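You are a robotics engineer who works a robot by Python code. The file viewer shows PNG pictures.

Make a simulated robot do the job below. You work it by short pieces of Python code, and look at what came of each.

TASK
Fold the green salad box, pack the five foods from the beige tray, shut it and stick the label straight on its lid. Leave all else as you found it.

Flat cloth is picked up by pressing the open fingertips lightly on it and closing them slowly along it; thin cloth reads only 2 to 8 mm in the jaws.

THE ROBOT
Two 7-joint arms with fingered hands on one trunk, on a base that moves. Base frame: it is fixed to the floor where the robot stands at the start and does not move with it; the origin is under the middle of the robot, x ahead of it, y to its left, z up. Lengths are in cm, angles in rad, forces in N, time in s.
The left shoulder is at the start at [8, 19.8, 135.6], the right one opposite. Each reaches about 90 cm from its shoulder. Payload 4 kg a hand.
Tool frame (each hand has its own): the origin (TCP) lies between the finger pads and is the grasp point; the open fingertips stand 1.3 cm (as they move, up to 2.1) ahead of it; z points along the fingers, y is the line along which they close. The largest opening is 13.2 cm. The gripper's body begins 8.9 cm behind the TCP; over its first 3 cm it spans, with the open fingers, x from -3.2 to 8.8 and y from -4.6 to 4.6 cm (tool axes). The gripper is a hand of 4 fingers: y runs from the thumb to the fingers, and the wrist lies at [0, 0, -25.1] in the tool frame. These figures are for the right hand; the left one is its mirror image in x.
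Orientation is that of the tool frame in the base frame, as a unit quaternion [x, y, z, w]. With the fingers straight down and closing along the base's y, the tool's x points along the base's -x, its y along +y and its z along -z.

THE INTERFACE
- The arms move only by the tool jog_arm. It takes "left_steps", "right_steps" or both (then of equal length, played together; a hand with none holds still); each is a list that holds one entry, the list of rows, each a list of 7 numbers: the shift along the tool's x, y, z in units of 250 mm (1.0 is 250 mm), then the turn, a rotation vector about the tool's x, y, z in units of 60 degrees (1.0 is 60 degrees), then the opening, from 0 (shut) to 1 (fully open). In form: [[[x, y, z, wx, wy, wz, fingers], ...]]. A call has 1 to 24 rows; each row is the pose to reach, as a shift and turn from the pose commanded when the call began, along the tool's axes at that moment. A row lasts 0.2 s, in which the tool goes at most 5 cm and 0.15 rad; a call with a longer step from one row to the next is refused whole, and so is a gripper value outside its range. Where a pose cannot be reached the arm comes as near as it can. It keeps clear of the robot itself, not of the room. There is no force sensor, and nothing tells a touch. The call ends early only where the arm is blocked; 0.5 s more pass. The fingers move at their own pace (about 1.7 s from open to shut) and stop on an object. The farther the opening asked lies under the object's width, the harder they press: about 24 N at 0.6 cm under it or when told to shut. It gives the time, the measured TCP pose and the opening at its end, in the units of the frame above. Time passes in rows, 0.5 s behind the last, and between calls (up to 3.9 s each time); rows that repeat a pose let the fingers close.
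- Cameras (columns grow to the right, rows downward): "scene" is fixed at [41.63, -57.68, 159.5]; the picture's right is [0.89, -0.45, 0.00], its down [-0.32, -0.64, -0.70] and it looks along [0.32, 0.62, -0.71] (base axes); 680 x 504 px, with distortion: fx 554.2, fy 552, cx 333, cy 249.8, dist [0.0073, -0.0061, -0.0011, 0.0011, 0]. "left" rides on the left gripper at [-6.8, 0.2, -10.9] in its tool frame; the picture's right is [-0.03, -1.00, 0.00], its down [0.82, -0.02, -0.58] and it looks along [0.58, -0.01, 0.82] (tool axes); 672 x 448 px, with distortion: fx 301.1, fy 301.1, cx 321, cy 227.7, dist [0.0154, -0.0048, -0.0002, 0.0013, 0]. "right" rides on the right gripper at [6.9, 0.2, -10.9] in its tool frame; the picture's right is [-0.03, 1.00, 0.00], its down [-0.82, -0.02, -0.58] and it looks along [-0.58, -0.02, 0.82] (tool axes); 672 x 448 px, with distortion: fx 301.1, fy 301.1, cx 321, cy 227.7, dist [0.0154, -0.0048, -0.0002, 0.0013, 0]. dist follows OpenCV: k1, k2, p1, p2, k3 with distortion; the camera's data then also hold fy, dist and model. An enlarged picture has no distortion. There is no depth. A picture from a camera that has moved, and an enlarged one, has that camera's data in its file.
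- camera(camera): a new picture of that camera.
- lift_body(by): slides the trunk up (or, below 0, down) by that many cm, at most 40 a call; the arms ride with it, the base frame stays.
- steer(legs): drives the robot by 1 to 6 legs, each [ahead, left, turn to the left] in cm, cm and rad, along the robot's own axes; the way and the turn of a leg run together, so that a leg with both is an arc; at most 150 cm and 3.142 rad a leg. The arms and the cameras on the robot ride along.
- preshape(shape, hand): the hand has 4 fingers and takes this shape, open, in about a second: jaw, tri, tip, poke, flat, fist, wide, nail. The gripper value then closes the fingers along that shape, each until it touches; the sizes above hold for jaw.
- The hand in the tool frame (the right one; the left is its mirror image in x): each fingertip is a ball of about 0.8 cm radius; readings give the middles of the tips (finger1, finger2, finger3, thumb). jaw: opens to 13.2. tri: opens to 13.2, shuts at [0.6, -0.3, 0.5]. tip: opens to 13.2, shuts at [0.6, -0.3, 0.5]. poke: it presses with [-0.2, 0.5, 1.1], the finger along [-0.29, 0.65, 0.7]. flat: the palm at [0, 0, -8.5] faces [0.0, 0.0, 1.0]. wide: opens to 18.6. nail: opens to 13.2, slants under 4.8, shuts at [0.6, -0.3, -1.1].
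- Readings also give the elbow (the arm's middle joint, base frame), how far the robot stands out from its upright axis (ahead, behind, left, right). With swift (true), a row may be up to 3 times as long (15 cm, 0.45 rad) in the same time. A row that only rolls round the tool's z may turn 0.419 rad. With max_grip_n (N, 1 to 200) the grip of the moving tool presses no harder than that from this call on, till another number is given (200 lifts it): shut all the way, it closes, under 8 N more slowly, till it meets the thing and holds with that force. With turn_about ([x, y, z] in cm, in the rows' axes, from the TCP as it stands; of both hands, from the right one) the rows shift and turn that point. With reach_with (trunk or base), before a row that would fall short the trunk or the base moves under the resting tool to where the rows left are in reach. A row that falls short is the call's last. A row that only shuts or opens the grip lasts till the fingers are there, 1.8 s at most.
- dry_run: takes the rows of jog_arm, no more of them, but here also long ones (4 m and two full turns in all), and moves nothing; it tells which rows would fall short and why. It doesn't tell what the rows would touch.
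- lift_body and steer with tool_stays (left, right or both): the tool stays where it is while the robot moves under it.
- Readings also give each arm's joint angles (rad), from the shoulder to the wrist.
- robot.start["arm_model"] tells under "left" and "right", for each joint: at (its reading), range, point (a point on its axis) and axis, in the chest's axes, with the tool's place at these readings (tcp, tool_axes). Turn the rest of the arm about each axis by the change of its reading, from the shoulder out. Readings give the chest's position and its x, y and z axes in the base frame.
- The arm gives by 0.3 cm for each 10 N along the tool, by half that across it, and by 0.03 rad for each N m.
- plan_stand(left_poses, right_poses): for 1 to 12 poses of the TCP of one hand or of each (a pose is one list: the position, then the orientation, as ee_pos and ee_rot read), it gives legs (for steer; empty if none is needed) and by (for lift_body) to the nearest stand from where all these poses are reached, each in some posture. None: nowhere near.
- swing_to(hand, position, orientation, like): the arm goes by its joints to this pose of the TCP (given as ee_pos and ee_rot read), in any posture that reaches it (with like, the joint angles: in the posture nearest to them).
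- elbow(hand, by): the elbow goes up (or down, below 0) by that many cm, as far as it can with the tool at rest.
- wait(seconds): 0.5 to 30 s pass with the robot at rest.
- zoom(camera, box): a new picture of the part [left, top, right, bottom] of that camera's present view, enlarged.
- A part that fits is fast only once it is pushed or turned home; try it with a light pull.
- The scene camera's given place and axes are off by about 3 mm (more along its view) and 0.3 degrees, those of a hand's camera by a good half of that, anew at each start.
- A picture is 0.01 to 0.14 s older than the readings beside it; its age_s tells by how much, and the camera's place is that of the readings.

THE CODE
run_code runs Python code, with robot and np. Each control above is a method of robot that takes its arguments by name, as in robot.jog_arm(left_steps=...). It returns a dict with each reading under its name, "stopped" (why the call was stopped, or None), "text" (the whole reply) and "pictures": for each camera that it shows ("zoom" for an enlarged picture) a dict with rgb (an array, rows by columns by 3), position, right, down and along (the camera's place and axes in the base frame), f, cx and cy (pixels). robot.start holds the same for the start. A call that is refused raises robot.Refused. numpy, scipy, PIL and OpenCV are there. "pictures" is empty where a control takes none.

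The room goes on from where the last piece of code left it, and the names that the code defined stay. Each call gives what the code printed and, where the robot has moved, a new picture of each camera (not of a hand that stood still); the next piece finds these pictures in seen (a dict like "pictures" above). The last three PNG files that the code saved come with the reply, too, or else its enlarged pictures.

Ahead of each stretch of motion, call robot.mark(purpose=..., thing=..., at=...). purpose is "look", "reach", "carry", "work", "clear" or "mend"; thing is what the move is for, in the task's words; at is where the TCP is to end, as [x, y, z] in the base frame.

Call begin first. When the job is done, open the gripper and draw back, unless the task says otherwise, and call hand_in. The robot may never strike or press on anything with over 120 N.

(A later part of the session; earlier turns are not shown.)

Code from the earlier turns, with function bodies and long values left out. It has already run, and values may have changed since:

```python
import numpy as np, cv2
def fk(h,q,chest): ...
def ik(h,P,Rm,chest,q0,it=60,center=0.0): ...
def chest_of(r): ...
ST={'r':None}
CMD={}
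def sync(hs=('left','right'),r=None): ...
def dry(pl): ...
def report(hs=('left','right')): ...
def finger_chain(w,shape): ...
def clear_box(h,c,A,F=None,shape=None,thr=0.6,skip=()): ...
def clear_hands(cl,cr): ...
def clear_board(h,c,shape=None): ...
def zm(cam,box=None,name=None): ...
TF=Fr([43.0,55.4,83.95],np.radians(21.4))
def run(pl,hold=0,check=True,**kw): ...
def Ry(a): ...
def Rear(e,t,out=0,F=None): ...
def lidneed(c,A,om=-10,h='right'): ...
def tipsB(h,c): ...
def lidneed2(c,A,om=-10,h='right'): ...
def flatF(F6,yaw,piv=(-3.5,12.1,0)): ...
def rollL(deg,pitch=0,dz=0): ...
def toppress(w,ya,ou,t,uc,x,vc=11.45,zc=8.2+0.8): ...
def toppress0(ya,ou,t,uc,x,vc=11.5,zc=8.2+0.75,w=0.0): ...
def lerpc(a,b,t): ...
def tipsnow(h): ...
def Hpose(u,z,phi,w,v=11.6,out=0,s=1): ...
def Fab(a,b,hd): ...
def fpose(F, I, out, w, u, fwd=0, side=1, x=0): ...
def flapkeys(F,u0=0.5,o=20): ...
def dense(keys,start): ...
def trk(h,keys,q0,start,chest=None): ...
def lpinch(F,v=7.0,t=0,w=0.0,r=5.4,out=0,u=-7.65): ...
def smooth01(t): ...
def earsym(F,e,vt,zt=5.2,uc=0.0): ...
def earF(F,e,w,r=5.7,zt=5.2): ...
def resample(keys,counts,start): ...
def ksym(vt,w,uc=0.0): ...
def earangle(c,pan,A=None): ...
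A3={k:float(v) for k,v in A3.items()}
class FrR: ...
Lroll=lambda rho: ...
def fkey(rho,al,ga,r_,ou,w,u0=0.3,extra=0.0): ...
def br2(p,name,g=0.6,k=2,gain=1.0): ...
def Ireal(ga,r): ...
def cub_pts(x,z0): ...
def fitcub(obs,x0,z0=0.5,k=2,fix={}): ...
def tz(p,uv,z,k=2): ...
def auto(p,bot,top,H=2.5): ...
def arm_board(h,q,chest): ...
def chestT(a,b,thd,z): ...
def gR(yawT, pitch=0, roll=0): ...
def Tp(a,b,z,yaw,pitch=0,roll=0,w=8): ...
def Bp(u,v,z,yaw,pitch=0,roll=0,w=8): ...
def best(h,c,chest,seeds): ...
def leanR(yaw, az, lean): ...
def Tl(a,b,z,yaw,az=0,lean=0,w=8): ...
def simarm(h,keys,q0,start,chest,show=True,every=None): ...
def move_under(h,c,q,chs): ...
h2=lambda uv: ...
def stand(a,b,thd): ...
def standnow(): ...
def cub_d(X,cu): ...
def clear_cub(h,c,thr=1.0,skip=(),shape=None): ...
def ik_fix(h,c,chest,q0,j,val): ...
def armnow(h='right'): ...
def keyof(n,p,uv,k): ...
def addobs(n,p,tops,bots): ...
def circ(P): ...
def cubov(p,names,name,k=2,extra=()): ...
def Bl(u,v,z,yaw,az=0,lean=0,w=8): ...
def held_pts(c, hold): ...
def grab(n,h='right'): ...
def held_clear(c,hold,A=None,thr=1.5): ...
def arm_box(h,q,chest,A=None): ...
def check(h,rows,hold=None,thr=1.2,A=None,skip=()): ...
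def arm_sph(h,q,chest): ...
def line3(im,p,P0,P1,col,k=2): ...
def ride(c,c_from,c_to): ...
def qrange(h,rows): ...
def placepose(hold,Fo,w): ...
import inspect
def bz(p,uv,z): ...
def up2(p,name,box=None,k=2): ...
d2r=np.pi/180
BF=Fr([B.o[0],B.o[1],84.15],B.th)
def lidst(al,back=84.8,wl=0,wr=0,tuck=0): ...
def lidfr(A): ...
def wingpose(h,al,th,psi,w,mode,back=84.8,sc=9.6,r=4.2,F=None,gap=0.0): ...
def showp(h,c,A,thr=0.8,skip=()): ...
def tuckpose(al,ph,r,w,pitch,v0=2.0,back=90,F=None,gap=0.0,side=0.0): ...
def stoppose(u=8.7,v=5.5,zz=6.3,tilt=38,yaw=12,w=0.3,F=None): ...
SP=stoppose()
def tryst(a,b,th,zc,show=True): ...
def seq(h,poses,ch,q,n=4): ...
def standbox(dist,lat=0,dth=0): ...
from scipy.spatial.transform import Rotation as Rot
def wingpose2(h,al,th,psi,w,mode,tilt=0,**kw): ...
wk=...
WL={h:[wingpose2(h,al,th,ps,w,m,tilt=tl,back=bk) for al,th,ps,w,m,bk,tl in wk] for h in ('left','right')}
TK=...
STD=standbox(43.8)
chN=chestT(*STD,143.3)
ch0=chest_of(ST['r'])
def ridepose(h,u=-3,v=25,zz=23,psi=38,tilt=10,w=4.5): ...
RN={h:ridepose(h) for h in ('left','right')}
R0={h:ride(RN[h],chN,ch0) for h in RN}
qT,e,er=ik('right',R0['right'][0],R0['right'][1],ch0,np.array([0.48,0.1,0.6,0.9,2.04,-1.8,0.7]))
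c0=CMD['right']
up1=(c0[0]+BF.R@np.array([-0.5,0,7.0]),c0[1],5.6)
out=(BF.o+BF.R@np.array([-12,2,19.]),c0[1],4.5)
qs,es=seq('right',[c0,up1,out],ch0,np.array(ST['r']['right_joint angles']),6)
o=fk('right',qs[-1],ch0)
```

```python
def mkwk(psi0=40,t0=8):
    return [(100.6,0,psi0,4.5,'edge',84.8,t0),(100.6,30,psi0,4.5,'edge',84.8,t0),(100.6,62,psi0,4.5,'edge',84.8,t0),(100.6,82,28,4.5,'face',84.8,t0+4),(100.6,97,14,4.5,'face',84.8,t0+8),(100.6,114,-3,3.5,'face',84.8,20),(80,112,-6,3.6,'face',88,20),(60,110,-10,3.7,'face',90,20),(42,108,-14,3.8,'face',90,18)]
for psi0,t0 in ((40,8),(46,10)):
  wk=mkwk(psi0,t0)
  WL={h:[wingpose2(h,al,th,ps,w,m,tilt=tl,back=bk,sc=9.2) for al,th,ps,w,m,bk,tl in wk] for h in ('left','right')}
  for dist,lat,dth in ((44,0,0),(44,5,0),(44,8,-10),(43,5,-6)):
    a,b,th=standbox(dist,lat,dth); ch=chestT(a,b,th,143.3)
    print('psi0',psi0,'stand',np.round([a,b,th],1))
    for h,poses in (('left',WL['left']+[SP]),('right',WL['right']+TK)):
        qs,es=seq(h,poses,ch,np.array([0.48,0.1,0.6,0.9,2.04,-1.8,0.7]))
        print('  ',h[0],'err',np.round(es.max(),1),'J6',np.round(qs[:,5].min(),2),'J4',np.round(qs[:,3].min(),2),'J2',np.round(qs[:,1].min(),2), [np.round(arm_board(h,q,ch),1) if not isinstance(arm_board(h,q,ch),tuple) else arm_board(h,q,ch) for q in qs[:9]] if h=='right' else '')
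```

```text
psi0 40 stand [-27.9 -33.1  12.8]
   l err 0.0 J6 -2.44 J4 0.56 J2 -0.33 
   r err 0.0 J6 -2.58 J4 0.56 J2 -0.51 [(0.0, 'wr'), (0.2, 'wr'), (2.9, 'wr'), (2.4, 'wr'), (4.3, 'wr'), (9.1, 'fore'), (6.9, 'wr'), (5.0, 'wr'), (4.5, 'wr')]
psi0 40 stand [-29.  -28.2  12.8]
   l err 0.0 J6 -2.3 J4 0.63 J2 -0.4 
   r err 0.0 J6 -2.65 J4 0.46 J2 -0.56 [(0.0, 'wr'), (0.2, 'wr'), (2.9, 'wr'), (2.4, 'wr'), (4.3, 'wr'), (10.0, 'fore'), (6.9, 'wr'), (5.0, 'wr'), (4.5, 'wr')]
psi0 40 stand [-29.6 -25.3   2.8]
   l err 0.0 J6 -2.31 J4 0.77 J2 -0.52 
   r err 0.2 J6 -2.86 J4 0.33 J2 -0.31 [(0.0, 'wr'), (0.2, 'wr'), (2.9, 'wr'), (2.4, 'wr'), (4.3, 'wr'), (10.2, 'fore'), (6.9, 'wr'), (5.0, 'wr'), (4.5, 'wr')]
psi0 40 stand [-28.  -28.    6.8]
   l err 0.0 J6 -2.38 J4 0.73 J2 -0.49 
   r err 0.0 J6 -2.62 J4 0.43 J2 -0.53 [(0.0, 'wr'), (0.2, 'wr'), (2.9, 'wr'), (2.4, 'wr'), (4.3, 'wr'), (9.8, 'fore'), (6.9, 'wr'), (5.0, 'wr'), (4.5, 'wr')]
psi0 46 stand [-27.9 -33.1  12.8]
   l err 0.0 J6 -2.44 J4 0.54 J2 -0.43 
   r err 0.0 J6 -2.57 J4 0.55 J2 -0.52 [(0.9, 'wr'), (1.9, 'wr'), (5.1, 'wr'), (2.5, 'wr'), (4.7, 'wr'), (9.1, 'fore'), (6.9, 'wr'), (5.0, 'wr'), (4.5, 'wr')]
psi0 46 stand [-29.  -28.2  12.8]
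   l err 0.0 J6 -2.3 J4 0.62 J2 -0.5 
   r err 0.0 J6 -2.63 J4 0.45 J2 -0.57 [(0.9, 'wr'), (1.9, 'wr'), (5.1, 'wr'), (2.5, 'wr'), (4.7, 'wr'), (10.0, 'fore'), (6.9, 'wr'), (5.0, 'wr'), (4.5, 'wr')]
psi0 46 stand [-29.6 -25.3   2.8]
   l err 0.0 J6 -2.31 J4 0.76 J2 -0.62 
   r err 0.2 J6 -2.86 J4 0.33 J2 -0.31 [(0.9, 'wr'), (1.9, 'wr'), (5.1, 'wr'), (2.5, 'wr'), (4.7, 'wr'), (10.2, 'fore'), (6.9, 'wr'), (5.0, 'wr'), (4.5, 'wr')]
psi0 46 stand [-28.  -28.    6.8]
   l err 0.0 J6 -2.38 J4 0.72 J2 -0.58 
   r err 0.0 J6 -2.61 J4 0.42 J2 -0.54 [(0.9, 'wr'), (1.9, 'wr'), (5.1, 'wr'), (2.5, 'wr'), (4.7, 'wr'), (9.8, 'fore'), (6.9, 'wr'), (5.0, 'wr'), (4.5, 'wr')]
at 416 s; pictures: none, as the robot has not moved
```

```python
def wp(h,al,th,psi,tilt,w,mode,back=84.8,sb=10.05,r=4.2,L=2.8,gap=0.0,F=None):
    F=F or BF; sg=-1 if h=='right' else 1
    H,s,d=lidfr(lidst(al,back)); o=np.array([0,sg,0.])
    zh=-o*np.cos(psi*d2r)-d*np.sin(psi*d2r); yf=d*np.cos(psi*d2r)-o*np.sin(psi*d2r)
    z=zh*np.cos(tilt*d2r)-s*np.sin(tilt*d2r); xu=zh*np.sin(tilt*d2r)+s*np.cos(tilt*d2r)
    e=o*np.cos(th*d2r)+d*np.sin(th*d2r); n=o*np.sin(th*d2r)-d*np.cos(th*d2r)
    base=H+o*11.0; ch=np.array(finger_chain(w,'jaw'))
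    tipv=xu*1.8+yf*ch[3][0]+z*ch[3][1]
    if mode=='edge':
        l1=np.linalg.norm(ch[3]-ch[2]); a2=(ch[1]-ch[2])/np.linalg.norm(ch[1]-ch[2])
        pc=ch[2]+a2*(L-l1); Q=xu*1.8+yf*pc[0]+z*pc[1]
        fd=yf*a2[0]+z*a2[1]; nb=np.cross(s,fd); nb/=np.linalg.norm(nb); nb*=np.sign(nb@yf)
        P=base+e*6.6+n*0.1-nb*(0.98+gap)-Q
        P=P+s*(sb-((P+tipv-H)@s))
    else:
        P=base+s*sb+e*r+n*(0.95+gap)-tipv
    x=xu if h=='right' else -xu
    return (F.o+F.R@P,F.R@np.column_stack([x,np.cross(z,x),z]),w)
wk=[(100.6,0,30,36,4.5,'edge',84.8),(100.6,30,30,36,4.5,'edge',84.8),(100.6,60,30,36,4.5,'edge',84.8),(100.6,70,28,36,4.5,'face',84.8),(100.6,82,22,36,4.5,'face',84.8),(100.6,97,10,36,4.5,'face',84.8),(100.6,114,-5,36,3.5,'face',84.8),(80,112,-8,34,3.6,'face',88),(60,110,-11,32,3.7,'face',90),(42,108,-14,30,3.8,'face',90)]
WL={h:[wp(h,al,th,ps,tl,w,m,back=bk) for al,th,ps,tl,w,m,bk in wk] for h in ('left','right')}
for c,k in zip(WL['right'],wk): showp('right',c,lidst(k[0],k[6],k[1],k[1]),thr=1.0)
STD=standbox(44.5); chN=chestT(*STD,143.3)
for h,poses in (('left',WL['left']+[SP]),('right',WL['right']+TK)):
    qs,es=seq(h,poses,chN,np.array([0.48,0.1,0.6,0.9,2.04,-1.8,0.7]))
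    print('  ',h[0],'err',np.round(es.max(),1),'min',np.round(qs.min(0),2),'max',np.round(qs.max(0),2), [arm_board(h,q,chN) for q in qs[:10]] if h=='right' else '')
print([clear_hands(WL['left'][-1],c) for c in TK])
RN={h:(BF.o+BF.R@np.array([-3,(-17 if h=='right' else 22),22.]),WL[h][0][1],4.5) for h in WL}
R0={h:ride(RN[h],chN,ch0) for h in RN}
qT,e,er=ik('right',R0['right'][0],R0['right'][1],ch0,np.array([0.48,0.1,0.6,0.9,2.04,-1.8,0.7])); print('qT',np.round(qT,2),e,er)
out=(BF.o+BF.R@np.array([-8,3,16.]),c0[1]@Rot.from_rotvec([0,0,0]).as_matrix(),4.5)
qs,es=seq('right',[c0,up1,out],ch0,np.array(ST['r']['right_joint angles']),6); print(np.round(qs,2),es)
for t in np.linspace(0,1,11):
    q=qs[-1]*(1-t)+qT*t; o=fk('right',q,ch0); P=o[0]; Rm=o[1]
    ln=out[0]*(1-t)+R0['right'][0]*t
    print(round(t,1),np.round(TF.inv(P),1),'dev',round(np.linalg.norm(P-ln),1),clear_box('right',(P,Rm,4.5),A3,BF,thr=5))
```

```text
r [ 14.49 -20.07  15.46] w 4.5 wrist [  7.2 -37.7  31.8] {'wingR': (-0.0, 'mid-')}
r [ 11.24 -19.24  16.07] w 4.5 wrist [  4.  -36.8  32.4] {'wingR': (0.05, 'mid-')}
r [  8.83 -16.86  16.52] w 4.5 wrist [  1.6 -34.4  32.9] {'wingR': (-0.04, 'mid-')}
r [  8.37 -16.05  16.6 ] w 4.5 wrist [  1.7 -34.   32.9] {'wingR': (0.0, 'tip-')}
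r [  8.24 -15.02  16.63] w 4.5 wrist [  3.5 -33.9  32.5] {'wingR': (-0.0, 'tip-')}
r [  8.45 -13.4   16.59] w 4.5 wrist [  7.7 -33.4  31.7] {'wingR': (0.0, 'tip-')}
r [  8.43 -11.39  16.59] w 3.5 wrist [ 12.9 -31.6  30.8] {'lid': (-0.09, 'tip+'), 'wingR': (-0.0, 'tip-')}
r [  4.92 -11.35  16.04] w 3.6 wrist [  5.3 -32.   30.4] {'lid': (-0.05, 'tip+'), 'wingR': (0.0, 'tip-')}
r [  2.04 -11.3   14.51] w 3.7 wrist [ -1.1 -32.2  28.1] {'lid': (-0.02, 'tip+'), 'wingR': (0.0, 'tip-')}
r [  0.25 -11.25  12.45] w 3.8 wrist [ -5.6 -32.3  24.8] {'lid': (0.0, 'tip+'), 'sideR': (0.67, 'tip-'), 'topR': (0.67, 'tip-'), 'inR': (0.83, 'tip-'), 'wingR': (-0.0, 'tip-')}
   l err 0.0 min [ 0.1  -0.28  0.    0.57  1.49 -2.46 -1.38] max [ 0.4   0.67  0.81  1.35  1.86 -1.96  1.04] 
   r err 0.0 min [-0.88 -0.52  0.52  0.6   0.1  -2.56 -0.3 ] max [ 0.4   0.31  1.22  1.64  1.86 -1.72  1.61] [(6.8, 'fore'), (6.0, 'wr'), (7.0, 'wr'), (7.4, 'wr'), (8.0, 'wr'), (10.1, 'fore'), (12.4, 'fore'), (9.5, 'wr'), (6.9, 'wr'), (6.4, 'wr')]
[(9.4, 'mid+', 'tip+'), (7.3, 'mid+', 'tip+'), (5.6, 'tip+', 'tip+'), (3.8, 'cam', 'cam'), (3.4, 'cam', 'cam'), (3.9, 'cam', 'cam')]
qT [ 0.51 -0.63  1.06  1.48  1.81 -2.39  1.3 ] 0.003034732638124463 6.020589723762353e-05
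[[ 0.53 -0.02  0.45  1.28  2.37  2.34  1.26]
 [ 0.52 -0.14  0.73  1.28  2.1   2.69  1.02]
 [ 0.36 -0.44  1.12  1.26  1.97  2.86  1.04]] [0. 0. 0.]
0.0 [  6.6 -22.2  16.2] dev 0.0 {}
0.1 [ 18.  -25.3  16.8] dev 13.0 {'lid': (4.23, 'tip-')}
0.2 [ 28.  -25.2  22.1] dev 24.4 {'lid': (-0.85, 'tip+'), 'tuck': (-0.9, 'mid-'), 'wingR': (2.23, 'tip-')}
0.3 [ 34.1 -21.9  30.5] dev 33.2 {'lid': (3.74, 'prox+'), 'tuck': (-0.82, 'prox+')}
0.4 [ 34.8 -16.5  39.5] dev 38.8 {'tuck': (4.45, 'prox+')}
0.5 [ 30.1 -10.3  46.3] dev 40.7 {}
0.6 [21.3 -5.1 49. ] dev 38.7 {}
0.7 [11.  -2.7 46.8] dev 33.1 {}
0.8 [ 1.8 -4.  40.2] dev 24.2 {}
0.9 [-3.8 -9.  31.2] dev 12.8 {}
1.0 [ -4.3 -17.   22.2] dev 0.0 {}
at 416 s; pictures: none, as the robot has not moved
```

```python
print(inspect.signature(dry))
def flip(c): return (c[0],c[1]@np.diag([-1.,-1,1]),c[2])
q_now=np.array(ST['r']['right_joint angles'])
for tl0 in (36,44,52):
  for lat,dth in ((0,0),(-6,8),(-8,0),(6,0)):
    wk=[(100.6,0,30,tl0,4.5,'edge',84.8),(100.6,30,30,tl0,4.5,'edge',84.8),(100.6,60,30,tl0,4.5,'edge',84.8),(100.6,82,22,tl0,4.5,'face',84.8),(100.6,97,10,tl0,4.5,'face',84.8),(100.6,114,-5,tl0,3.5,'face',84.8),(80,112,-8,tl0-2,3.6,'face',88),(60,110,-11,tl0-4,3.7,'face',90),(42,108,-14,tl0-6,3.8,'face',90)]
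    W=[wp('right',al,th,ps,tl,w,m,back=bk) for al,th,ps,tl,w,m,bk in wk]
    chN=chestT(*standbox(44.5,lat,dth),143.3)
    rn=(BF.o+BF.R@np.array([-3,-17,22.]),W[0][1],4.5)
    poses=[c0,up1,out]+[ride(c,chN,ch0) for c in [rn]+W+TK]
    qs,es=seq('right',poses,ch0,q_now,6)
    print(tl0,lat,dth,np.round(es,1),'J5',np.round(qs[3:,4],1),'J7',np.round(qs[3:,6],1))
```

```text
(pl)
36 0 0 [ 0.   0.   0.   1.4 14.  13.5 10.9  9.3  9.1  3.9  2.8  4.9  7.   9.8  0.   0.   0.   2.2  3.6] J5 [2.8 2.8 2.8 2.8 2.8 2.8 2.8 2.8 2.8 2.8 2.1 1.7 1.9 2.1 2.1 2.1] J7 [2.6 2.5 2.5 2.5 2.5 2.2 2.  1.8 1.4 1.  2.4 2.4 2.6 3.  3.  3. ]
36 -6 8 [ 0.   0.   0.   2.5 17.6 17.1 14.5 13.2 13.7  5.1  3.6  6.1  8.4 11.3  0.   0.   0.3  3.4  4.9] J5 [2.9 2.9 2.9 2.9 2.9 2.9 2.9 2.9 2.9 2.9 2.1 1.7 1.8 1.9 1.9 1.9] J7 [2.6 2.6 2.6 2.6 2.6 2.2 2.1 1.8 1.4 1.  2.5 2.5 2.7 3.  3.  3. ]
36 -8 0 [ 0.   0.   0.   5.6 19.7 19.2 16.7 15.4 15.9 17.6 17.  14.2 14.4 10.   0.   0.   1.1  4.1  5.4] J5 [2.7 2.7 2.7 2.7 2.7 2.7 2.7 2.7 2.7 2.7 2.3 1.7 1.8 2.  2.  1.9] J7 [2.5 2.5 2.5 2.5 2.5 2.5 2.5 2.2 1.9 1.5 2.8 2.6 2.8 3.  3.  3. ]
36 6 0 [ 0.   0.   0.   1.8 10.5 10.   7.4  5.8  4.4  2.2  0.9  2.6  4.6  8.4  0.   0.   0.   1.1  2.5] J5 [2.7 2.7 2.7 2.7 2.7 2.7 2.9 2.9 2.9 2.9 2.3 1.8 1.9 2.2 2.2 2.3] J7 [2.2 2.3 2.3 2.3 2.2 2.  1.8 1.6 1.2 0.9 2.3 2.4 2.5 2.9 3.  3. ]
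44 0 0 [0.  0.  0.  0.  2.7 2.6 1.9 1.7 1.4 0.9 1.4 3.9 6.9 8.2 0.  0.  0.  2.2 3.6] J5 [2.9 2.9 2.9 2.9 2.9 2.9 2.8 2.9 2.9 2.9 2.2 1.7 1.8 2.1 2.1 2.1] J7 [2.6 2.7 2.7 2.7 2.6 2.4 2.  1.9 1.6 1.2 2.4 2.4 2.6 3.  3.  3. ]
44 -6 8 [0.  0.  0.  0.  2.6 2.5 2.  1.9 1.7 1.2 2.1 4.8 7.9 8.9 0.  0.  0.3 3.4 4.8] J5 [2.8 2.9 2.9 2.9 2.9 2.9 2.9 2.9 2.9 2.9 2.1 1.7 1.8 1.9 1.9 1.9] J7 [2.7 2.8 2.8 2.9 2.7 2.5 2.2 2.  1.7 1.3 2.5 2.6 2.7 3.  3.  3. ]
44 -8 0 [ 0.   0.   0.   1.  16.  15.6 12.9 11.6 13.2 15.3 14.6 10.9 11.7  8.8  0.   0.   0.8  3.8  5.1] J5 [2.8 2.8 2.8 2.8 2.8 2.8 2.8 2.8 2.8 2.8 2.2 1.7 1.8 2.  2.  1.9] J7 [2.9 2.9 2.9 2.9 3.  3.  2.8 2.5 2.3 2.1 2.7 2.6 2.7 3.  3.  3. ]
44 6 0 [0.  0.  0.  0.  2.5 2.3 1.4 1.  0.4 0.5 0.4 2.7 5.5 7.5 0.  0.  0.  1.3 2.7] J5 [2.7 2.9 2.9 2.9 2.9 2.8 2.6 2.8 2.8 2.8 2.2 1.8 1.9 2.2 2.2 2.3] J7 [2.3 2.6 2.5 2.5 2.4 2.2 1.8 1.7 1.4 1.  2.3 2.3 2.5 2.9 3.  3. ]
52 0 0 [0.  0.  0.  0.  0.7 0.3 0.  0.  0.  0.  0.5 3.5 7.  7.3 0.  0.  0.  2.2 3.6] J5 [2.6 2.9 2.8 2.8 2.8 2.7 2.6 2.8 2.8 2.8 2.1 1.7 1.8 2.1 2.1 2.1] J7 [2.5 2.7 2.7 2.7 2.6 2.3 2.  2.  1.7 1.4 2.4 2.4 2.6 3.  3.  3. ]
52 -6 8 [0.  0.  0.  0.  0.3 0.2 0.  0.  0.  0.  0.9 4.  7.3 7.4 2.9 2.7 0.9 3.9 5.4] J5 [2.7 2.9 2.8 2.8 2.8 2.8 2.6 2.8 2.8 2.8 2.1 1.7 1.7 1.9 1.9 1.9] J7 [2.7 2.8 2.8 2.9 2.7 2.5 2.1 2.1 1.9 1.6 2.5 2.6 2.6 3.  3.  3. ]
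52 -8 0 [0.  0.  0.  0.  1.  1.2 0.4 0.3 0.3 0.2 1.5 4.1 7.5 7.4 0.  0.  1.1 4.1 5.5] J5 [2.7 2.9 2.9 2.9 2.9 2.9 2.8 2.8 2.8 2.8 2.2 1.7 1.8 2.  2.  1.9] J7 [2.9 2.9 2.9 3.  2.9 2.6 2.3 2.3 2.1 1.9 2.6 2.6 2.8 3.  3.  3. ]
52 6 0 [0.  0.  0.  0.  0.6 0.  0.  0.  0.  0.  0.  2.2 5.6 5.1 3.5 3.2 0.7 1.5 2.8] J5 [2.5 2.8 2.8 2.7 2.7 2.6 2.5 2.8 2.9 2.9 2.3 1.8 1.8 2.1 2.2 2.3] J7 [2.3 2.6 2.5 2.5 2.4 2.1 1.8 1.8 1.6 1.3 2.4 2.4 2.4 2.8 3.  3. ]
at 416 s; pictures: none, as the robot has not moved
```

```python
wk=[(100.6,0,30,36,4.5,'edge',84.8),(100.6,30,30,36,4.5,'edge',84.8),(100.6,60,30,36,4.5,'edge',84.8),(100.6,70,28,36,4.5,'face',84.8),(100.6,82,22,36,4.5,'face',84.8),(100.6,97,10,36,4.5,'face',84.8),(100.6,114,-5,36,3.5,'face',84.8),(80,112,-8,34,3.6,'face',88),(60,110,-11,32,3.7,'face',90),(42,108,-14,30,3.8,'face',90)]
STD=standbox(44.5); chN=chestT(*STD,143.3)
RN={'right':(BF.o+BF.R@np.array([0,-13,25.]),wp('right',100.6,0,48,26,4.5,'edge')[1],4.5),
    'left':(BF.o+BF.R@np.array([0,25,22.]),wp('left',100.6,0,36,36,4.5,'edge')[1],4.5)}
R0={h:ride(RN[h],chN,ch0) for h in RN}
qT,e,er=ik('right',R0['right'][0],R0['right'][1],ch0,np.array([0.3,-0.3,0.9,1.3,1.9,-1.8,1.0])); print('qT',np.round(qT,2),e,er,np.round(TF.inv(R0['right'][0]),1))
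def dev_line(P,a,b):
    t=np.clip((P-a)@(b-a)/((b-a)@(b-a)),0,1); return np.linalg.norm(P-(a+t*(b-a)))
for j6,j5,dq in ((0.7,2.1,[0,0,0,0]),(1.0,2.1,[0,0,0,0]),(1.0,2.1,[-0.25,0,0,0]),(1.3,2.1,[-0.25,0,0,0])):
    qS=qT.copy(); qS[:4]+=dq; qS[5]=j6; qS[4]=j5; qS[6]=1.1
    o=fk('right',qS,ch0); S=(o[0],o[1],4.5)
    path=[fk('right',qS*(1-t)+qT*t,ch0)[0] for t in np.linspace(0,1,11)]
    print(j6,dq,'S',np.round(TF.inv(S[0]),1),'z',np.round(TF.R.T@S[1][:,2],2),'dev',round(max(dev_line(P,path[0],path[-1]) for P in path),1),'minz',round(min(P[2] for P in path)-83.95,1))
print([np.round(TF.inv(P),0).tolist() for P in path])
```

```text
qT [ 0.36 -0.84  1.    1.76  1.42 -1.74  1.2 ] 1.7855042204047854e-05 2.0336967357670974e-06 [ -7.3 -13.   25.2]
0.7 [0, 0, 0, 0] S [ 25.4 -19.3  37.4] z [ 0.88  0.47 -0.07] dev 18.2 minz 25.2
1.0 [0, 0, 0, 0] S [ 25.9 -22.8  31.9] z [ 0.9   0.33 -0.29] dev 21.4 minz 25.2
1.0 [-0.25, 0, 0, 0] S [ 18.  -14.6  31.9] z [ 0.79  0.54 -0.29] dev 20.4 minz 25.2
1.3 [-0.25, 0, 0, 0] S [ 17.4 -18.2  26.5] z [ 0.77  0.4  -0.5 ] dev 23.9 minz 25.2
[[17.0, -18.0, 27.0], [20.0, -16.0, 33.0], [19.0, -14.0, 39.0], [17.0, -11.0, 44.0], [13.0, -9.0, 47.0], [8.0, -7.0, 48.0], [3.0, -6.0, 47.0], [-2.0, -6.0, 43.0], [-5.0, -7.0, 38.0], [-7.0, -9.0, 31.0], [-7.0, -13.0, 25.0]]
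at 416 s; pictures: none, as the robot has not moved
```

```python
RN['left']=(BF.o+BF.R@np.array([2,25,21.]),wp('left',100.6,0,32,36,4.5,'edge')[1],4.5)
L0=ride(RN['left'],chN,ch0)
Rout=Rot.from_rotvec(BF.R[:,1]*(-16*d2r)).as_matrix()@c0[1]
out=(BF.o+BF.R@np.array([-5.5,0,16.5]),Rout,4.5)
print(np.round(BF.R.T@Rout[:,2],2),np.round(BF.R.T@c0[1][:,2],2))
cl=CMD['left']
upA=(c0[0]+BF.R@np.array([-0.3,0,3.5]),c0[1],5.6); upB=(c0[0]+BF.R@np.array([-1.2,-0.1,7.5]),lerpc(c0,out,0.15)[1],5.6)
rowsR=resample([upA,upB,out],[3,2,6],c0)
rowsL=[lerpc(cl,L0,smooth01(t)) for t in np.linspace(0,1,15)[1:]]
print('left rot',np.linalg.norm(Rot.from_matrix(cl[1].T@L0[1]).as_rotvec()),np.linalg.norm(L0[0]-cl[0]))
qs,es=seq('left',[cl]+rowsL,ch0,np.array(ST['r']['left_joint angles']),2); print(np.round(qs[::3],2),np.round(qs[-1],2),es.max()); qLe=qs[-1]
qs,es=seq('right',[c0]+rowsR,ch0,q_now,2); print(np.round(qs[::3],2),np.round(qs[-1],2),es.max()); qRe=qs[-1]
for c in rowsR: print(np.round(BF.inv(c[0]),1),clear_box('right',c,A3,BF,thr=1.5,skip=('base',)))
a0,b0,t0=-31.84,-52.21,74.2
leg=stand(*STD); print(leg)
# arc of the leg
def legpts(leg,a0,b0,t0,n=10):
    P=[];a,b,t=a0,b0,t0*d2r
    for i in range(n*10):
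        da,db,dt=np.array(leg)/(n*10); tm=t+dt/2
        a+=da*np.cos(tm)-db*np.sin(tm); b+=da*np.sin(tm)+db*np.cos(tm); t+=dt
        if i%10==9: P.append((a,b,t/d2r))
    return P
lg=leg[0] if isinstance(leg[0],(list,tuple)) else leg
for s_ in legpts(lg,a0,b0,t0):
    ch=chestT(*s_,143.3); cr=ride(out,ch0,ch); cL=ride(L0,ch0,ch)
    print(np.round(s_,1),np.round(TF.inv(cr[0]),0),clear_box('right',cr,A3,BF,thr=5),arm_board('right',qRe,ch),np.round(TF.inv(cL[0]),0),clear_box('left',cL,A3,BF,thr=5))
```

```text
[ 0.11  0.   -0.99] [-0.17  0.   -0.99]
left rot 2.480682714248961 8.718974239513487
[[-0.06 -0.23  0.88  1.38  1.12 -2.66 -2.04]
 [-0.03 -0.24  0.72  1.63  1.03 -2.54 -2.43]
 [ 0.13  0.1  -0.05  2.25  1.35 -2.68 -2.96]
 [ 0.22  0.14 -0.05  2.33  1.74 -2.83 -2.96]
 [ 0.2   0.17 -0.05  2.38  1.84 -2.83 -2.96]] [ 0.19  0.18 -0.05  2.38  1.84 -2.83 -2.96] 24.27439390982707
[[ 0.53 -0.02  0.45  1.28  2.37  2.34  1.26]
 [ 0.53 -0.08  0.57  1.3   2.24  2.51  1.15]
 [ 0.48 -0.25  0.77  1.41  2.07  2.67  1.06]
 [ 0.4  -0.38  0.82  1.59  2.01  2.66  1.12]] [ 0.34 -0.46  0.84  1.7   1.97  2.64  1.17] 0.009747973854773117
[-0.5  0.5  5.4] {}
[-0.6  0.5  6.6] {}
[-0.7  0.5  7.8] {}
[-1.2  0.5  9.8] {}
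[-1.6  0.4 11.8] {}
[-2.3  0.3 12.6] {}
[-2.9  0.3 13.4] {}
[-3.6  0.2 14.1] {}
[-4.2  0.1 14.9] {}
[-4.9  0.1 15.7] {}
[-5.5 -0.  16.5] {}
[16.382775026880932, 11.98693311243551, -1.0729700604439365]
[-32.4 -50.3  68.1] [ 12. -27.  17.] {} (29.5, 'up2') [-38.   2.  21.] {}
[-32.8 -48.3  61.9] [ 14. -30.  17.] {} (29.5, 'up2') [-33.   5.  21.] {}
[-33.  -46.3  55.8] [ 15. -33.  17.] {} (29.2, 'elb') [-28.   6.  21.] {}
[-33.  -44.2  49.6] [ 16. -36.  17.] {} (28.1, 'wr') [-22.   7.  21.] {}
[-32.7 -42.2  43.5] [ 17. -40.  17.] {} (24.9, 'wr') [-16.   8.  21.] {}
[-32.2 -40.2  37.3] [ 18. -43.  17.] {} (21.6, 'wr') [-10.   8.  21.] {}
[-31.6 -38.3  31.2] [ 18. -46.  17.] {} (18.5, 'wr') [-5.  7. 21.] {}
[-30.7 -36.5  25. ] [ 18. -50.  17.] {} (15.5, 'wr') [ 1.  6. 21.] {}
[-29.6 -34.8  18.9] [ 17. -53.  17.] {} (12.8, 'wr') [ 6.  4. 21.] {}
[-28.4 -33.2  12.7] [ 16. -56.  17.] {} (10.5, 'wr') [11.  1. 21.] {}
at 416 s; pictures: none, as the robot has not moved
```

```python
def jpath(h,q0,q1,ch,cstart,cend,n,ease=True):
    """rows along a joint-space line, blended so that they start at cstart and end at cend"""
    o0=fk(h,q0,ch); o1=fk(h,q1,ch); rows=[]
    e0=cstart[0]-o0[0]; e1=cend[0]-o1[0]
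    r0=Rot.from_matrix(cstart[1]@o0[1].T).as_rotvec(); r1=Rot.from_matrix(cend[1]@o1[1].T).as_rotvec()
    for t in np.linspace(0,1,n+1)[1:]:
        s=(0.45*t+0.55*smooth01(t)) if ease else t
        o=fk(h,q0*(1-s)+q1*s,ch)
        rows.append((o[0]+e0*(1-s)+e1*s,Rot.from_rotvec(r0*(1-s)+r1*s).as_matrix()@o[1],cstart[2]*(1-s)+cend[2]*s))
    return rows
def steps(start,rows):
    pr=start; m=[0,0]
    for c in rows:
        m[0]=max(m[0],np.linalg.norm(c[0]-pr[0])); m[1]=max(m[1],np.linalg.norm(Rot.from_matrix(pr[1].T@c[1]).as_rotvec())); pr=c
    return np.round(m,3)
qL0=np.array(ST['r']['left_joint angles'])
qL1,e,er=ik('left',L0[0],L0[1],ch0,np.array([0.3,-0.2,0.8,1.3,1.7,-2.0,0.9])); print(np.round(qL1,2),e,er)
rowsL=jpath('left',qL0,qL1,ch0,cl,L0,22); print(steps(cl,rowsL),[np.round(TF.inv(c[0]),0).tolist() for c in rowsL[::3]])
Rout=Rot.from_rotvec(BF.R[:,1]*(-22*d2r)).as_matrix()@c0[1]
out=(BF.o+BF.R@np.array([-9,4.5,17.]),Rout,4.5)
rowsR=resample([upA,upB,out],[3,2,8],c0)
qs,es=seq('right',[c0]+rowsR,ch0,q_now,2); print(np.round(qs[::3],2),np.round(qs[-1],2),es.max()); qRe=qs[-1]
print([clear_box('right',c,A3,BF,thr=1.5,skip=('base',)) for c in rowsR], np.round(TF.inv(ride(out,ch0,chN)[0]),1))
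for s_ in legpts(lg,a0,b0,t0):
    ch=chestT(*s_,143.3); cr=ride(out,ch0,ch); print(clear_box('right',cr,A3,BF,thr=6),end=' ')
```

```text
[ 0.63 -0.31  0.96  1.22  1.87 -2.47  1.27] 0.0028788263030073303 3.653388180038677e-05
[0.65 0.23] [[-36.0, -2.0, 17.0], [-37.0, -2.0, 17.0], [-37.0, -2.0, 17.0], [-38.0, -2.0, 17.0], [-40.0, -2.0, 18.0], [-41.0, -1.0, 19.0], [-42.0, -1.0, 20.0], [-43.0, -1.0, 21.0]]
[[ 0.53 -0.02  0.45  1.28  2.37  2.34  1.26]
 [ 0.53 -0.08  0.57  1.3   2.24  2.51  1.15]
 [ 0.46 -0.24  0.75  1.42  2.08  2.66  1.09]
 [ 0.32 -0.34  0.76  1.6   2.03  2.62  1.22]
 [ 0.15 -0.42  0.76  1.74  1.94  2.59  1.37]] [ 0.09 -0.44  0.77  1.77  1.9   2.59  1.41] 0.009747973854773117
[{}, {}, {}, {}, {}, {}, {}, {}, {}, {}, {}, {}, {}] [ 17.  -50.8  17.2]
{} {} {} {} {} {} {} {} {} {}
at 416 s; pictures: none, as the robot has not moved
```

```python
rowsL=jpath('left',qL0,qL1,ch0,cl,L0,18); rowsR=resample([upA,upB,out],[4,3,11],c0)
print(steps(cl,rowsL),steps(c0,rowsR))
robot.mark(purpose="clear",thing="dried tomatoes",at=[float(x) for x in out[0]])
r=run({'left':rowsL,'right':rowsR},swift=True)
pF=zm('right',None,'r1.png')
```

```text
[0.79 0.28] [1.37 0.03]
NOT RUN: left hand would fall short: row 14, 15, 16, 17, 18 (row 14: joint 7 at its end (1 is at the shoulder); short by 0.3 cm and 2.269 rad; another posture of the arm reaches the last pose; with reach_with the robot looks for a place from which the rows are in reach)
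left fingertips at the last pose, as now bent (base frame): [[2.4, 42.1, 105.7], [0.8, 40.2, 103.0], [3.9, 36.2, 103.8], [5.5, 38.1, 106.5]]
right fingertips at the last pose, as now bent (base frame): [[52.2, 39.8, 100.3], [55.1, 41.8, 101.1], [59.0, 36.0, 101.0], [56.0, 33.9, 100.2]]
at 416 s; pictures: scene, r1.png
```

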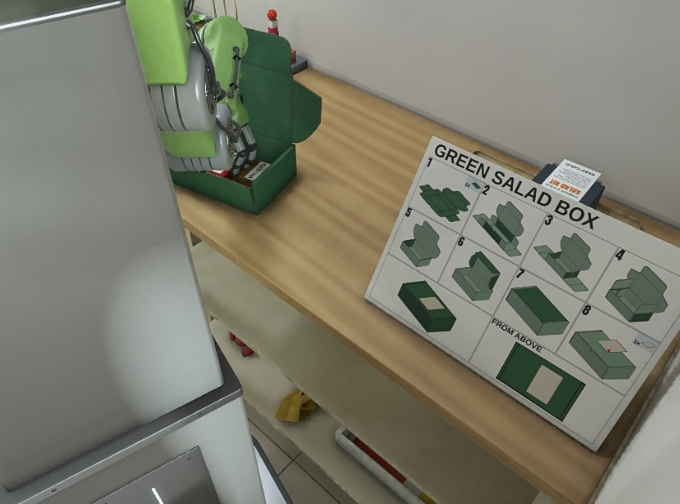

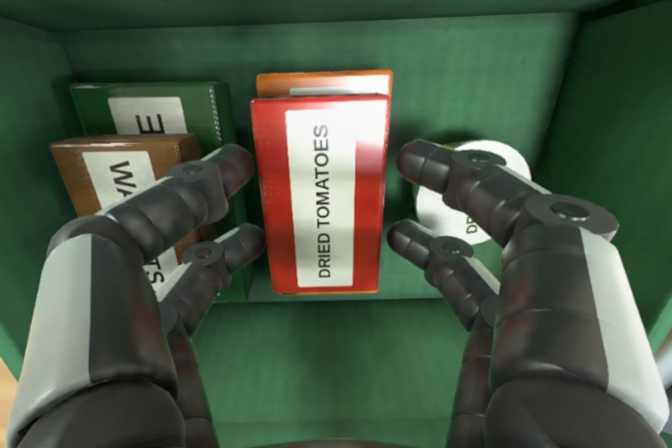

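```python
qL1b=qL1.copy(); qL1b[6]-=1.25
o=fk('left',qL1b,ch0); o1=fk('left',qL1,ch0)
L0b=(L0[0]+np.array([0,0,1.5]),o[1],4.5)
rowsL=jpath('left',qL0,qL1b,ch0,cl,L0b,14); rowsR=resample([upA,upB,out],[3,3,8],c0)
print(steps(cl,rowsL),steps(c0,rowsR),np.linalg.norm(Rot.from_matrix(cl[1].T@L0b[1]).as_rotvec()))
for s_ in legpts(lg,a0,b0,t0)[-3:]:
    ch=chestT(*s_,143.3); cr=ride(L0b,ch0,ch); print(clear_box('left',cr,A3,BF,thr=7),end=' ')
r=run({'left':rowsL,'right':rowsR},swift=True)
pF=zm('right',None,'r1.png')
```

```text
[1.09 0.25] [1.37 0.04] 2.6631488169035546
{} {} {} left box [-51.93  35.1   22.72] meas-cmd [-0.09  0.09  0.04] rot [-0.11 -0.05 -0.02] w 4.52 q [ 0.63 -0.53  1.5   0.76  1.72 -2.31 -0.2 ]
right box [-9.    4.64 17.06] meas-cmd [ 0.    0.14 -0.14] rot [ 0.23 -0.19 -0.2 ] w 4.39 q [ 0.1  -0.44  0.77  1.78  1.88  2.6   1.4 ]
t 419.9 chest [32.16, -4.84, 142.99] stopped None
at 420 s; pictures: scene, right, left, r1.png
```

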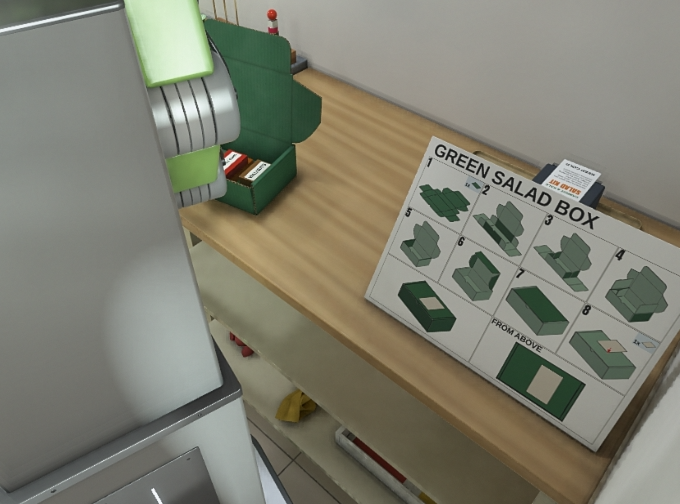

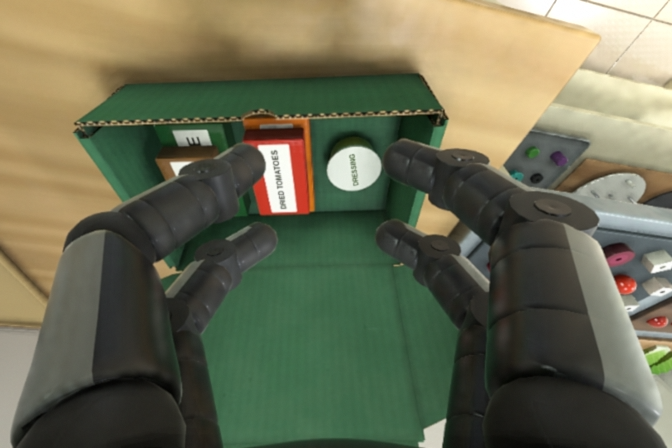

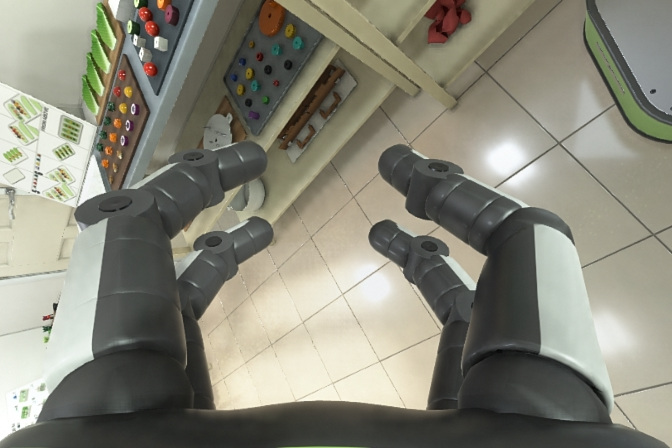

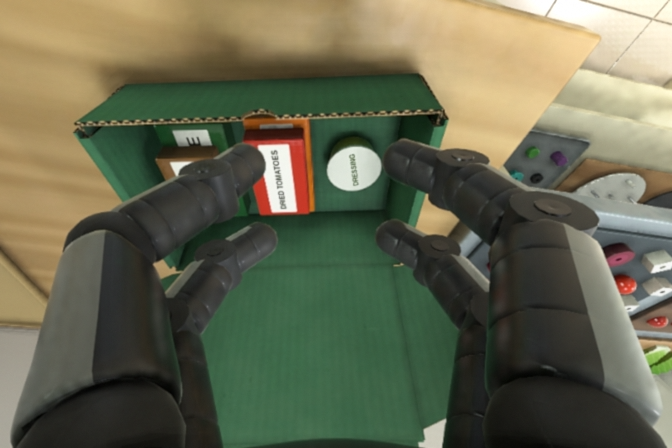

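```python
leg=stand(*STD); print(leg)
robot.mark(purpose="reach",thing="lid of the green salad box",at=[float(x) for x in WL['right'][0][0]])
r=robot.steer(legs=[[float(x) for x in leg]]); sync(r=r); print(r['stopped']); standnow(); report()
```

```text
[16.382775026880932, 11.98693311243551, -1.0729700604439365]
None
stand [-28.65 -33.45] 11.3 chest z 142.98 R shoulder [-16.6 -51.   59. ] L shoulder [-24.6 -12.1  59. ]
left box [ 2.45 24.27 22.59] meas-cmd [0. 0. 0.] rot [0. 0. 0.] w 4.52 q [ 0.63 -0.53  1.5   0.76  1.72 -2.32 -0.2 ]
right box [ -4.85 -28.02  17.12] meas-cmd [0. 0. 0.] rot [0. 0. 0.] w 4.39 q [ 0.1  -0.44  0.77  1.78  1.89  2.6   1.4 ]
t 422.9 chest [28.74, 14.22, 142.98] stopped None
at 423 s; pictures: scene, right, left
```

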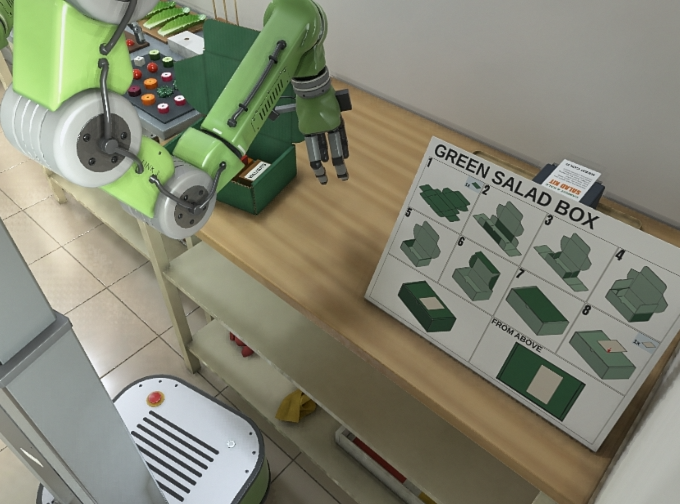

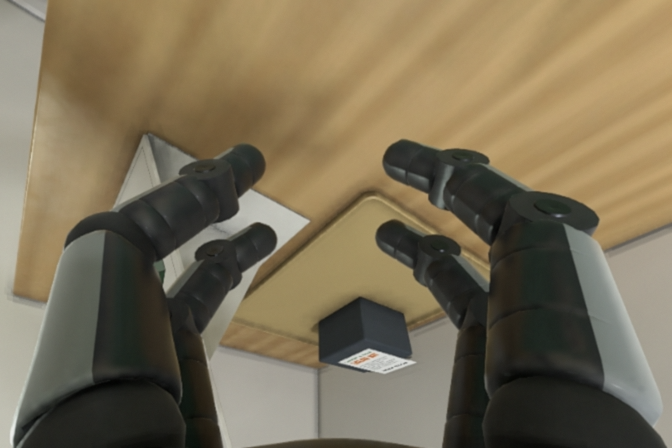

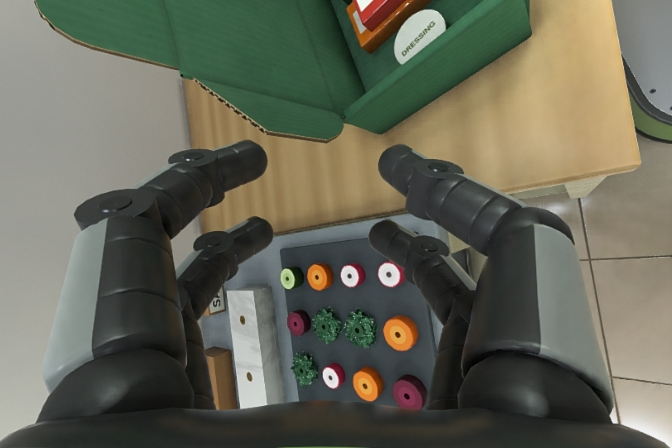

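```python
pD1=zm('right',[300,280,440,390],'disp.png')
ch1=chest_of(ST['r']); qR0=np.array(ST['r']['right_joint angles']); cR=CMD['right']
print('elbow',np.round(TF.inv(np.array(ST['r']['right_elbow'])),1) if 'right_elbow' in ST['r'] else [k for k in ST['r'] if 'elbow' in k])
preR=wp('right',100.6,0,30,36,4.5,'edge',gap=3.5); preR=(preR[0]+np.array([0,0,2.0]),preR[1],4.5)
qP,e,er=ik('right',preR[0],preR[1],ch1,np.array([0.4,0.2,0.6,0.8,1.8,-2.0,1.0])); print('qP',np.round(qP,2),e,np.round(BF.inv(preR[0]),1))
for t in np.linspace(0,1,13):
    q=qR0*(1-t)+qP*t; o=fk('right',q,ch1)
    print(round(t,2),np.round(TF.inv(o[0]),1),'J6',round(q[5],2),clear_box('right',(o[0],o[1],4.5),A3,BF,thr=6),arm_board('right',q,ch1),clear_board('right',(o[0],o[1],4.5)),'dev',round(dev_line(o[0],cR[0],preR[0]),1))
```

```text
elbow [-14.9 -50.9  28.8]
qP [ 0.4   0.28  0.58  0.8   1.54 -2.03  0.93] 3.9177092835975304e-05 [ 16.3 -23.   17.1]
0.0 [ 16.6 -51.9  17.2] J6 2.6 {} (15.5, 'wr') (10.8, 'dist-') dev 0.2
0.08 [ 21.9 -59.8  19.3] J6 2.22 {} (10.9, 'wr') (3.0, 'tip-') dev 9.8
0.17 [ 27.6 -65.5  23.7] J6 1.83 {} (8.1, 'wr') (-1.0, 'mid-') dev 18.4
0.25 [ 33.3 -68.5  29.4] J6 1.44 {} (8.1, 'wr') (2.9, 'cam') dev 25.5
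0.33 [ 38.8 -68.3  35.3] J6 1.06 {} (10.4, 'wr') (4.9, 'cam') dev 30.6
0.42 [ 43.8 -65.3  40. ] J6 0.67 {} (12.4, 'wr') (10.4, 'cam') dev 33.1
0.5 [ 47.8 -60.1  42.6] J6 0.29 {} (11.9, 'wr') (10.6, 'wrist') dev 33.2
0.58 [ 50.3 -53.7  42.7] J6 -0.1 {} (10.8, 'wr') (9.5, 'wrist') dev 31.4
0.67 [ 51.1 -47.4  40.2] J6 -0.48 {} (10.0, 'wr') (8.7, 'wrist') dev 27.9
0.75 [ 49.8 -42.3  35.5] J6 -0.87 {} (9.0, 'fore') (8.0, 'wrist') dev 22.8
0.83 [ 46.6 -39.4  29.4] J6 -1.26 {} (7.9, 'fore') (7.4, 'wrist') dev 16.3
0.92 [ 41.8 -39.3  23. ] J6 -1.64 {} (6.9, 'fore') (7.1, 'wrist') dev 8.6
1.0 [ 36.  -42.2  17.3] J6 -2.03 {'wingR': (3.41, 'mid-')} (6.0, 'fore') (7.0, 'wrist') dev 0.0
at 423 s; pictures: disp.png
```

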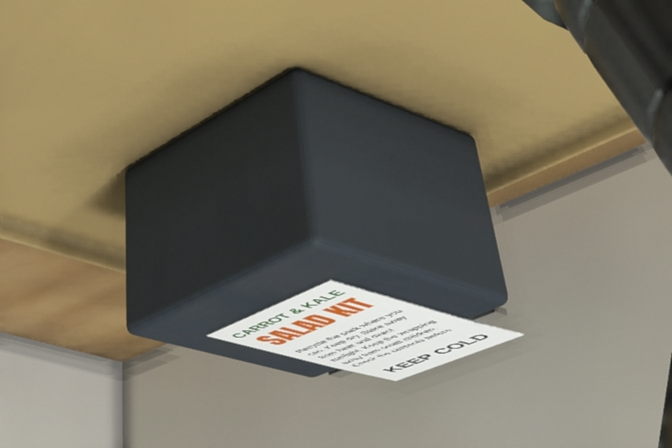

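```python
from scipy.interpolate import PchipInterpolator
def qspline(qs,ts,n):
    f=PchipInterpolator(ts,np.array(qs),axis=0); return [f(t) for t in np.linspace(0,1,n+1)[1:]]
def showq(h,qq,ch):
    for q in qq:
        o=fk(h,q,ch); c=(o[0],o[1],4.5)
        print(np.round(TF.inv(o[0]),1),'z',np.round(TF.R.T@o[1][:,2],2),np.round(q,2),clear_box(h,c,A3,BF,thr=4),arm_board(h,q,ch),clear_board(h,c))
for j5 in (2.0,2.4,2.8):
    q=np.array([0.15,0.0,0.65,1.05,j5,0,1.0]); o=fk('right',q,ch1); q2=q.copy(); q2[5]=0.5; o2=fk('right',q2,ch1)
    print(j5,np.round(TF.inv(o[0]),1),np.round(TF.R.T@o[1][:,2],2),np.round(TF.R.T@(o2[0]-o[0]),1))
qa=np.array([0.0,-0.2,0.7,1.3,2.35,1.3,1.1]); qm=np.array([0.15,0.0,0.65,1.0,2.3,0,1.0]); qb=np.array([0.33,0.18,0.6,0.85,1.85,-1.1,0.95])
qq=qspline([qR0,qa,qm,qb,qP],[0,0.27,0.53,0.77,1],16); showq('right',qq,ch1)
```

```text
2.0 [ 52.  -47.3  34.6] [0.99 0.05 0.13] [-1.1 -9.  -5.8]
2.4 [ 52.  -47.3  34.6] [0.99 0.05 0.13] [-0.9 -6.1 -8.8]
2.8 [ 52.  -47.3  34.6] [0.99 0.05 0.13] [ -0.9  -2.3 -10.5]
[ 20.7 -51.5  15.2] z [ 0.22 -0.21 -0.95] [ 0.05 -0.38  0.75  1.66  2.05  2.3   1.31] {} (15.1, 'wr') (9.8, 'prox-')
[ 25.6 -50.6  14. ] z [ 0.34 -0.23 -0.91] [ 0.02 -0.32  0.73  1.54  2.19  2.    1.23] {} (15.6, 'wr') (10.7, 'prox-')
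[ 31.  -49.7  13.7] z [ 0.48 -0.23 -0.85] [ 0.01 -0.27  0.72  1.43  2.29  1.7   1.16] {'wingR': (3.7, 'prox+')} (16.4, 'wr') (11.9, 'prox-')
[ 36.5 -49.2  14.9] z [ 0.63 -0.23 -0.74] [ 0.   -0.22  0.7   1.33  2.35  1.4   1.11] {} (17.4, 'wr') (14.6, 'prox-')
[ 41.7 -49.2  17.7] z [ 0.78 -0.24 -0.57] [ 0.01 -0.17  0.69  1.24  2.35  1.09  1.08] {} (18.0, 'wr') (14.2, 'cam')
[ 46.2 -49.3  21.4] z [ 0.9  -0.2  -0.39] [ 0.04 -0.12  0.68  1.16  2.34  0.77  1.05] {} (17.7, 'wr') (14.9, 'cam')
[ 49.5 -49.1  25.6] z [ 0.97 -0.13 -0.19] [ 0.08 -0.07  0.67  1.09  2.33  0.46  1.03] {} (16.3, 'wr') (14.9, 'wrist')
[ 51.6 -48.1  29.8] z [ 1.   -0.01 -0.  ] [ 0.13 -0.02  0.66  1.03  2.31  0.15  1.01] {} (14.5, 'wr') (13.2, 'wrist')
[ 52.3 -46.2  33.7] z [0.98 0.14 0.15] [ 0.17  0.03  0.64  0.97  2.27 -0.15  0.99] {} (13.0, 'wr') (11.7, 'wrist')
[ 52.1 -44.   35.9] z [0.92 0.32 0.23] [ 0.22  0.08  0.63  0.93  2.17 -0.45  0.98] {} (11.2, 'wr') (10.0, 'wrist')
[ 51.  -41.5  35.4] z [0.84 0.51 0.2 ] [ 0.28  0.13  0.61  0.89  2.02 -0.74  0.96] {} (9.5, 'fore') (8.3, 'wrist')
[ 49.1 -39.4  32.8] z [0.73 0.68 0.07] [ 0.32  0.17  0.6   0.86  1.88 -1.01  0.95] {} (8.0, 'fore') (7.2, 'wrist')
[ 46.4 -37.9  29.3] z [ 0.59  0.8  -0.1 ] [ 0.35  0.2   0.59  0.84  1.78 -1.28  0.95] {} (7.1, 'fore') (6.8, 'wrist')
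[ 43.2 -38.   25.1] z [ 0.44  0.85 -0.29] [ 0.37  0.23  0.59  0.82  1.7  -1.54  0.94] {} (6.5, 'fore') (6.6, 'wrist')
[ 39.6 -39.5  20.9] z [ 0.29  0.83 -0.48] [ 0.39  0.26  0.58  0.81  1.61 -1.79  0.94] {} (6.1, 'fore') (6.6, 'wrist')
[ 36.  -42.2  17.3] z [ 0.13  0.75 -0.65] [ 0.4   0.28  0.58  0.8   1.54 -2.03  0.93] {'wingR': (3.41, 'mid-')} (6.0, 'fore') (7.0, 'wrist')
at 423 s; pictures: none, as the robot has not moved
```

```python
def rows_from_q(h,qq,ch,cstart,cend,q0):
    o0=fk(h,q0,ch); o1=fk(h,qq[-1],ch); n=len(qq); rows=[]
    e0=cstart[0]-o0[0]; e1=cend[0]-o1[0]
    r0=Rot.from_matrix(cstart[1]@o0[1].T).as_rotvec(); r1=Rot.from_matrix(cend[1]@o1[1].T).as_rotvec()
    for i,q in enumerate(qq):
        s=(i+1)/n; o=fk(h,q,ch)
        rows.append((o[0]+e0*(1-s)+e1*s,Rot.from_rotvec(r0*(1-s)+r1*s).as_matrix()@o[1],cstart[2]*(1-s)+cend[2]*s))
    return rows
qq=qspline([qR0,qa,qm,qb,qP],[0,0.27,0.53,0.77,1],22)
rowsR=rows_from_q('right',qq,ch1,cR,preR,qR0); print(steps(cR,rowsR), [round(np.linalg.norm(Rot.from_matrix(cR[1].T@c[1]).as_rotvec()),2) for c in rowsR])
o=dry({'right':rowsR}); print(o['text'] if isinstance(o,dict) else o)
```

```text
[4.35 0.27] [np.float64(0.27), np.float64(0.51), np.float64(0.74), np.float64(0.95), np.float64(1.15), np.float64(1.34), np.float64(1.54), np.float64(1.73), np.float64(1.93), np.float64(2.12), np.float64(2.32), np.float64(2.52), np.float64(2.74), np.float64(2.99), np.float64(3.03), np.float64(2.77), np.float64(2.53), np.float64(2.31), np.float64(2.09), np.float64(1.88), np.float64(1.68), np.float64(1.5)]
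right hand would fall short: row 15, 16, 17, 18, 19, 20, 21, 22 (row 15: joint 5 at its end (1 is at the shoulder); short by 1.9 cm and 5.707 rad; another posture of the arm reaches the last pose; with reach_with the robot looks for a place from which the rows are in reach)
right fingertips at the last pose, as now bent (base frame): [[95.1, 30.9, 102.0], [94.8, 28.5, 99.3], [88.9, 28.1, 100.3], [89.1, 30.7, 103.0]]
at 423 s; pictures: scene
```

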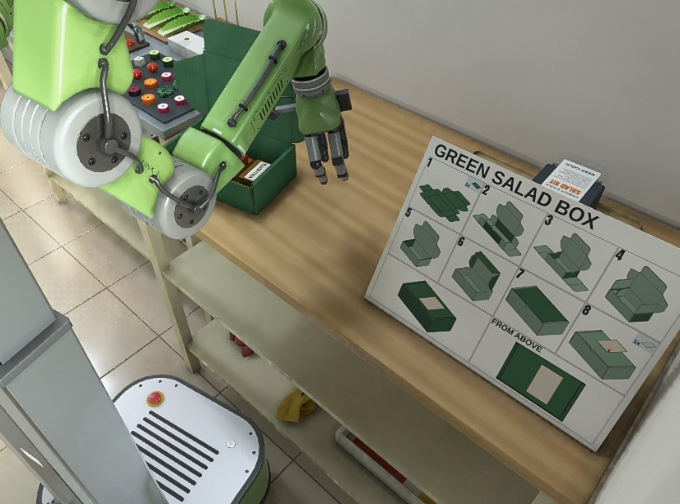

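```python
def rawrows(h,rows,start=None):
    P0,R0_,_=start or CMD[h]; out=[]; prev=np.zeros(3)
    for c in rows:
        dp=R0_.T@(c[0]-P0)/25.0; v=Rot.from_matrix(R0_.T@c[1]).as_rotvec(); a=np.linalg.norm(v)
        if a>1e-6:
            cands=[v/a*(a+2*np.pi*k) for k in (-1,0,1)]; v=min(cands,key=lambda x:np.linalg.norm(x-prev))
        prev=v; out.append([float(x) for x in list(dp)+list(v/(np.pi/3))+[min(1,max(0,c[2]/13.2))]])
    return out
rr=rawrows('right',rowsR)
print(np.round(np.array(rr)[:,3:6]*np.pi/3,2))
o=robot.dry_run(right_steps=[rr]); print(o['text']); print([k for k in o])
```

```text
[[-0.   -0.06 -0.26]
 [-0.02 -0.14 -0.49]
 [-0.05 -0.24 -0.7 ]
 [-0.06 -0.36 -0.88]
 [-0.07 -0.5  -1.03]
 [-0.05 -0.67 -1.16]
 [-0.01 -0.86 -1.28]
 [ 0.04 -1.05 -1.38]
 [ 0.1  -1.24 -1.47]
 [ 0.17 -1.44 -1.55]
 [ 0.24 -1.63 -1.63]
 [ 0.31 -1.83 -1.7 ]
 [ 0.42 -2.02 -1.8 ]
 [ 0.57 -2.21 -1.94]
 [ 0.71 -2.37 -2.11]
 [ 0.83 -2.52 -2.29]
 [ 0.9  -2.67 -2.47]
 [ 0.93 -2.82 -2.64]
 [ 0.92 -2.96 -2.82]
 [ 0.86 -3.09 -3.01]
 [ 0.75 -3.22 -3.19]
 [ 0.56 -3.35 -3.38]]
every row is in reach
right fingertips at the last pose, as now bent (base frame): [[95.1, 30.9, 102.0], [94.8, 28.5, 99.3], [88.9, 28.1, 100.3], [89.1, 30.7, 103.0]]
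['stopped', 'text', 'every row is in reach', 'right fingertips at the last pose, as now bent (base frame)', 'pictures']
at 423 s; pictures: scene
```

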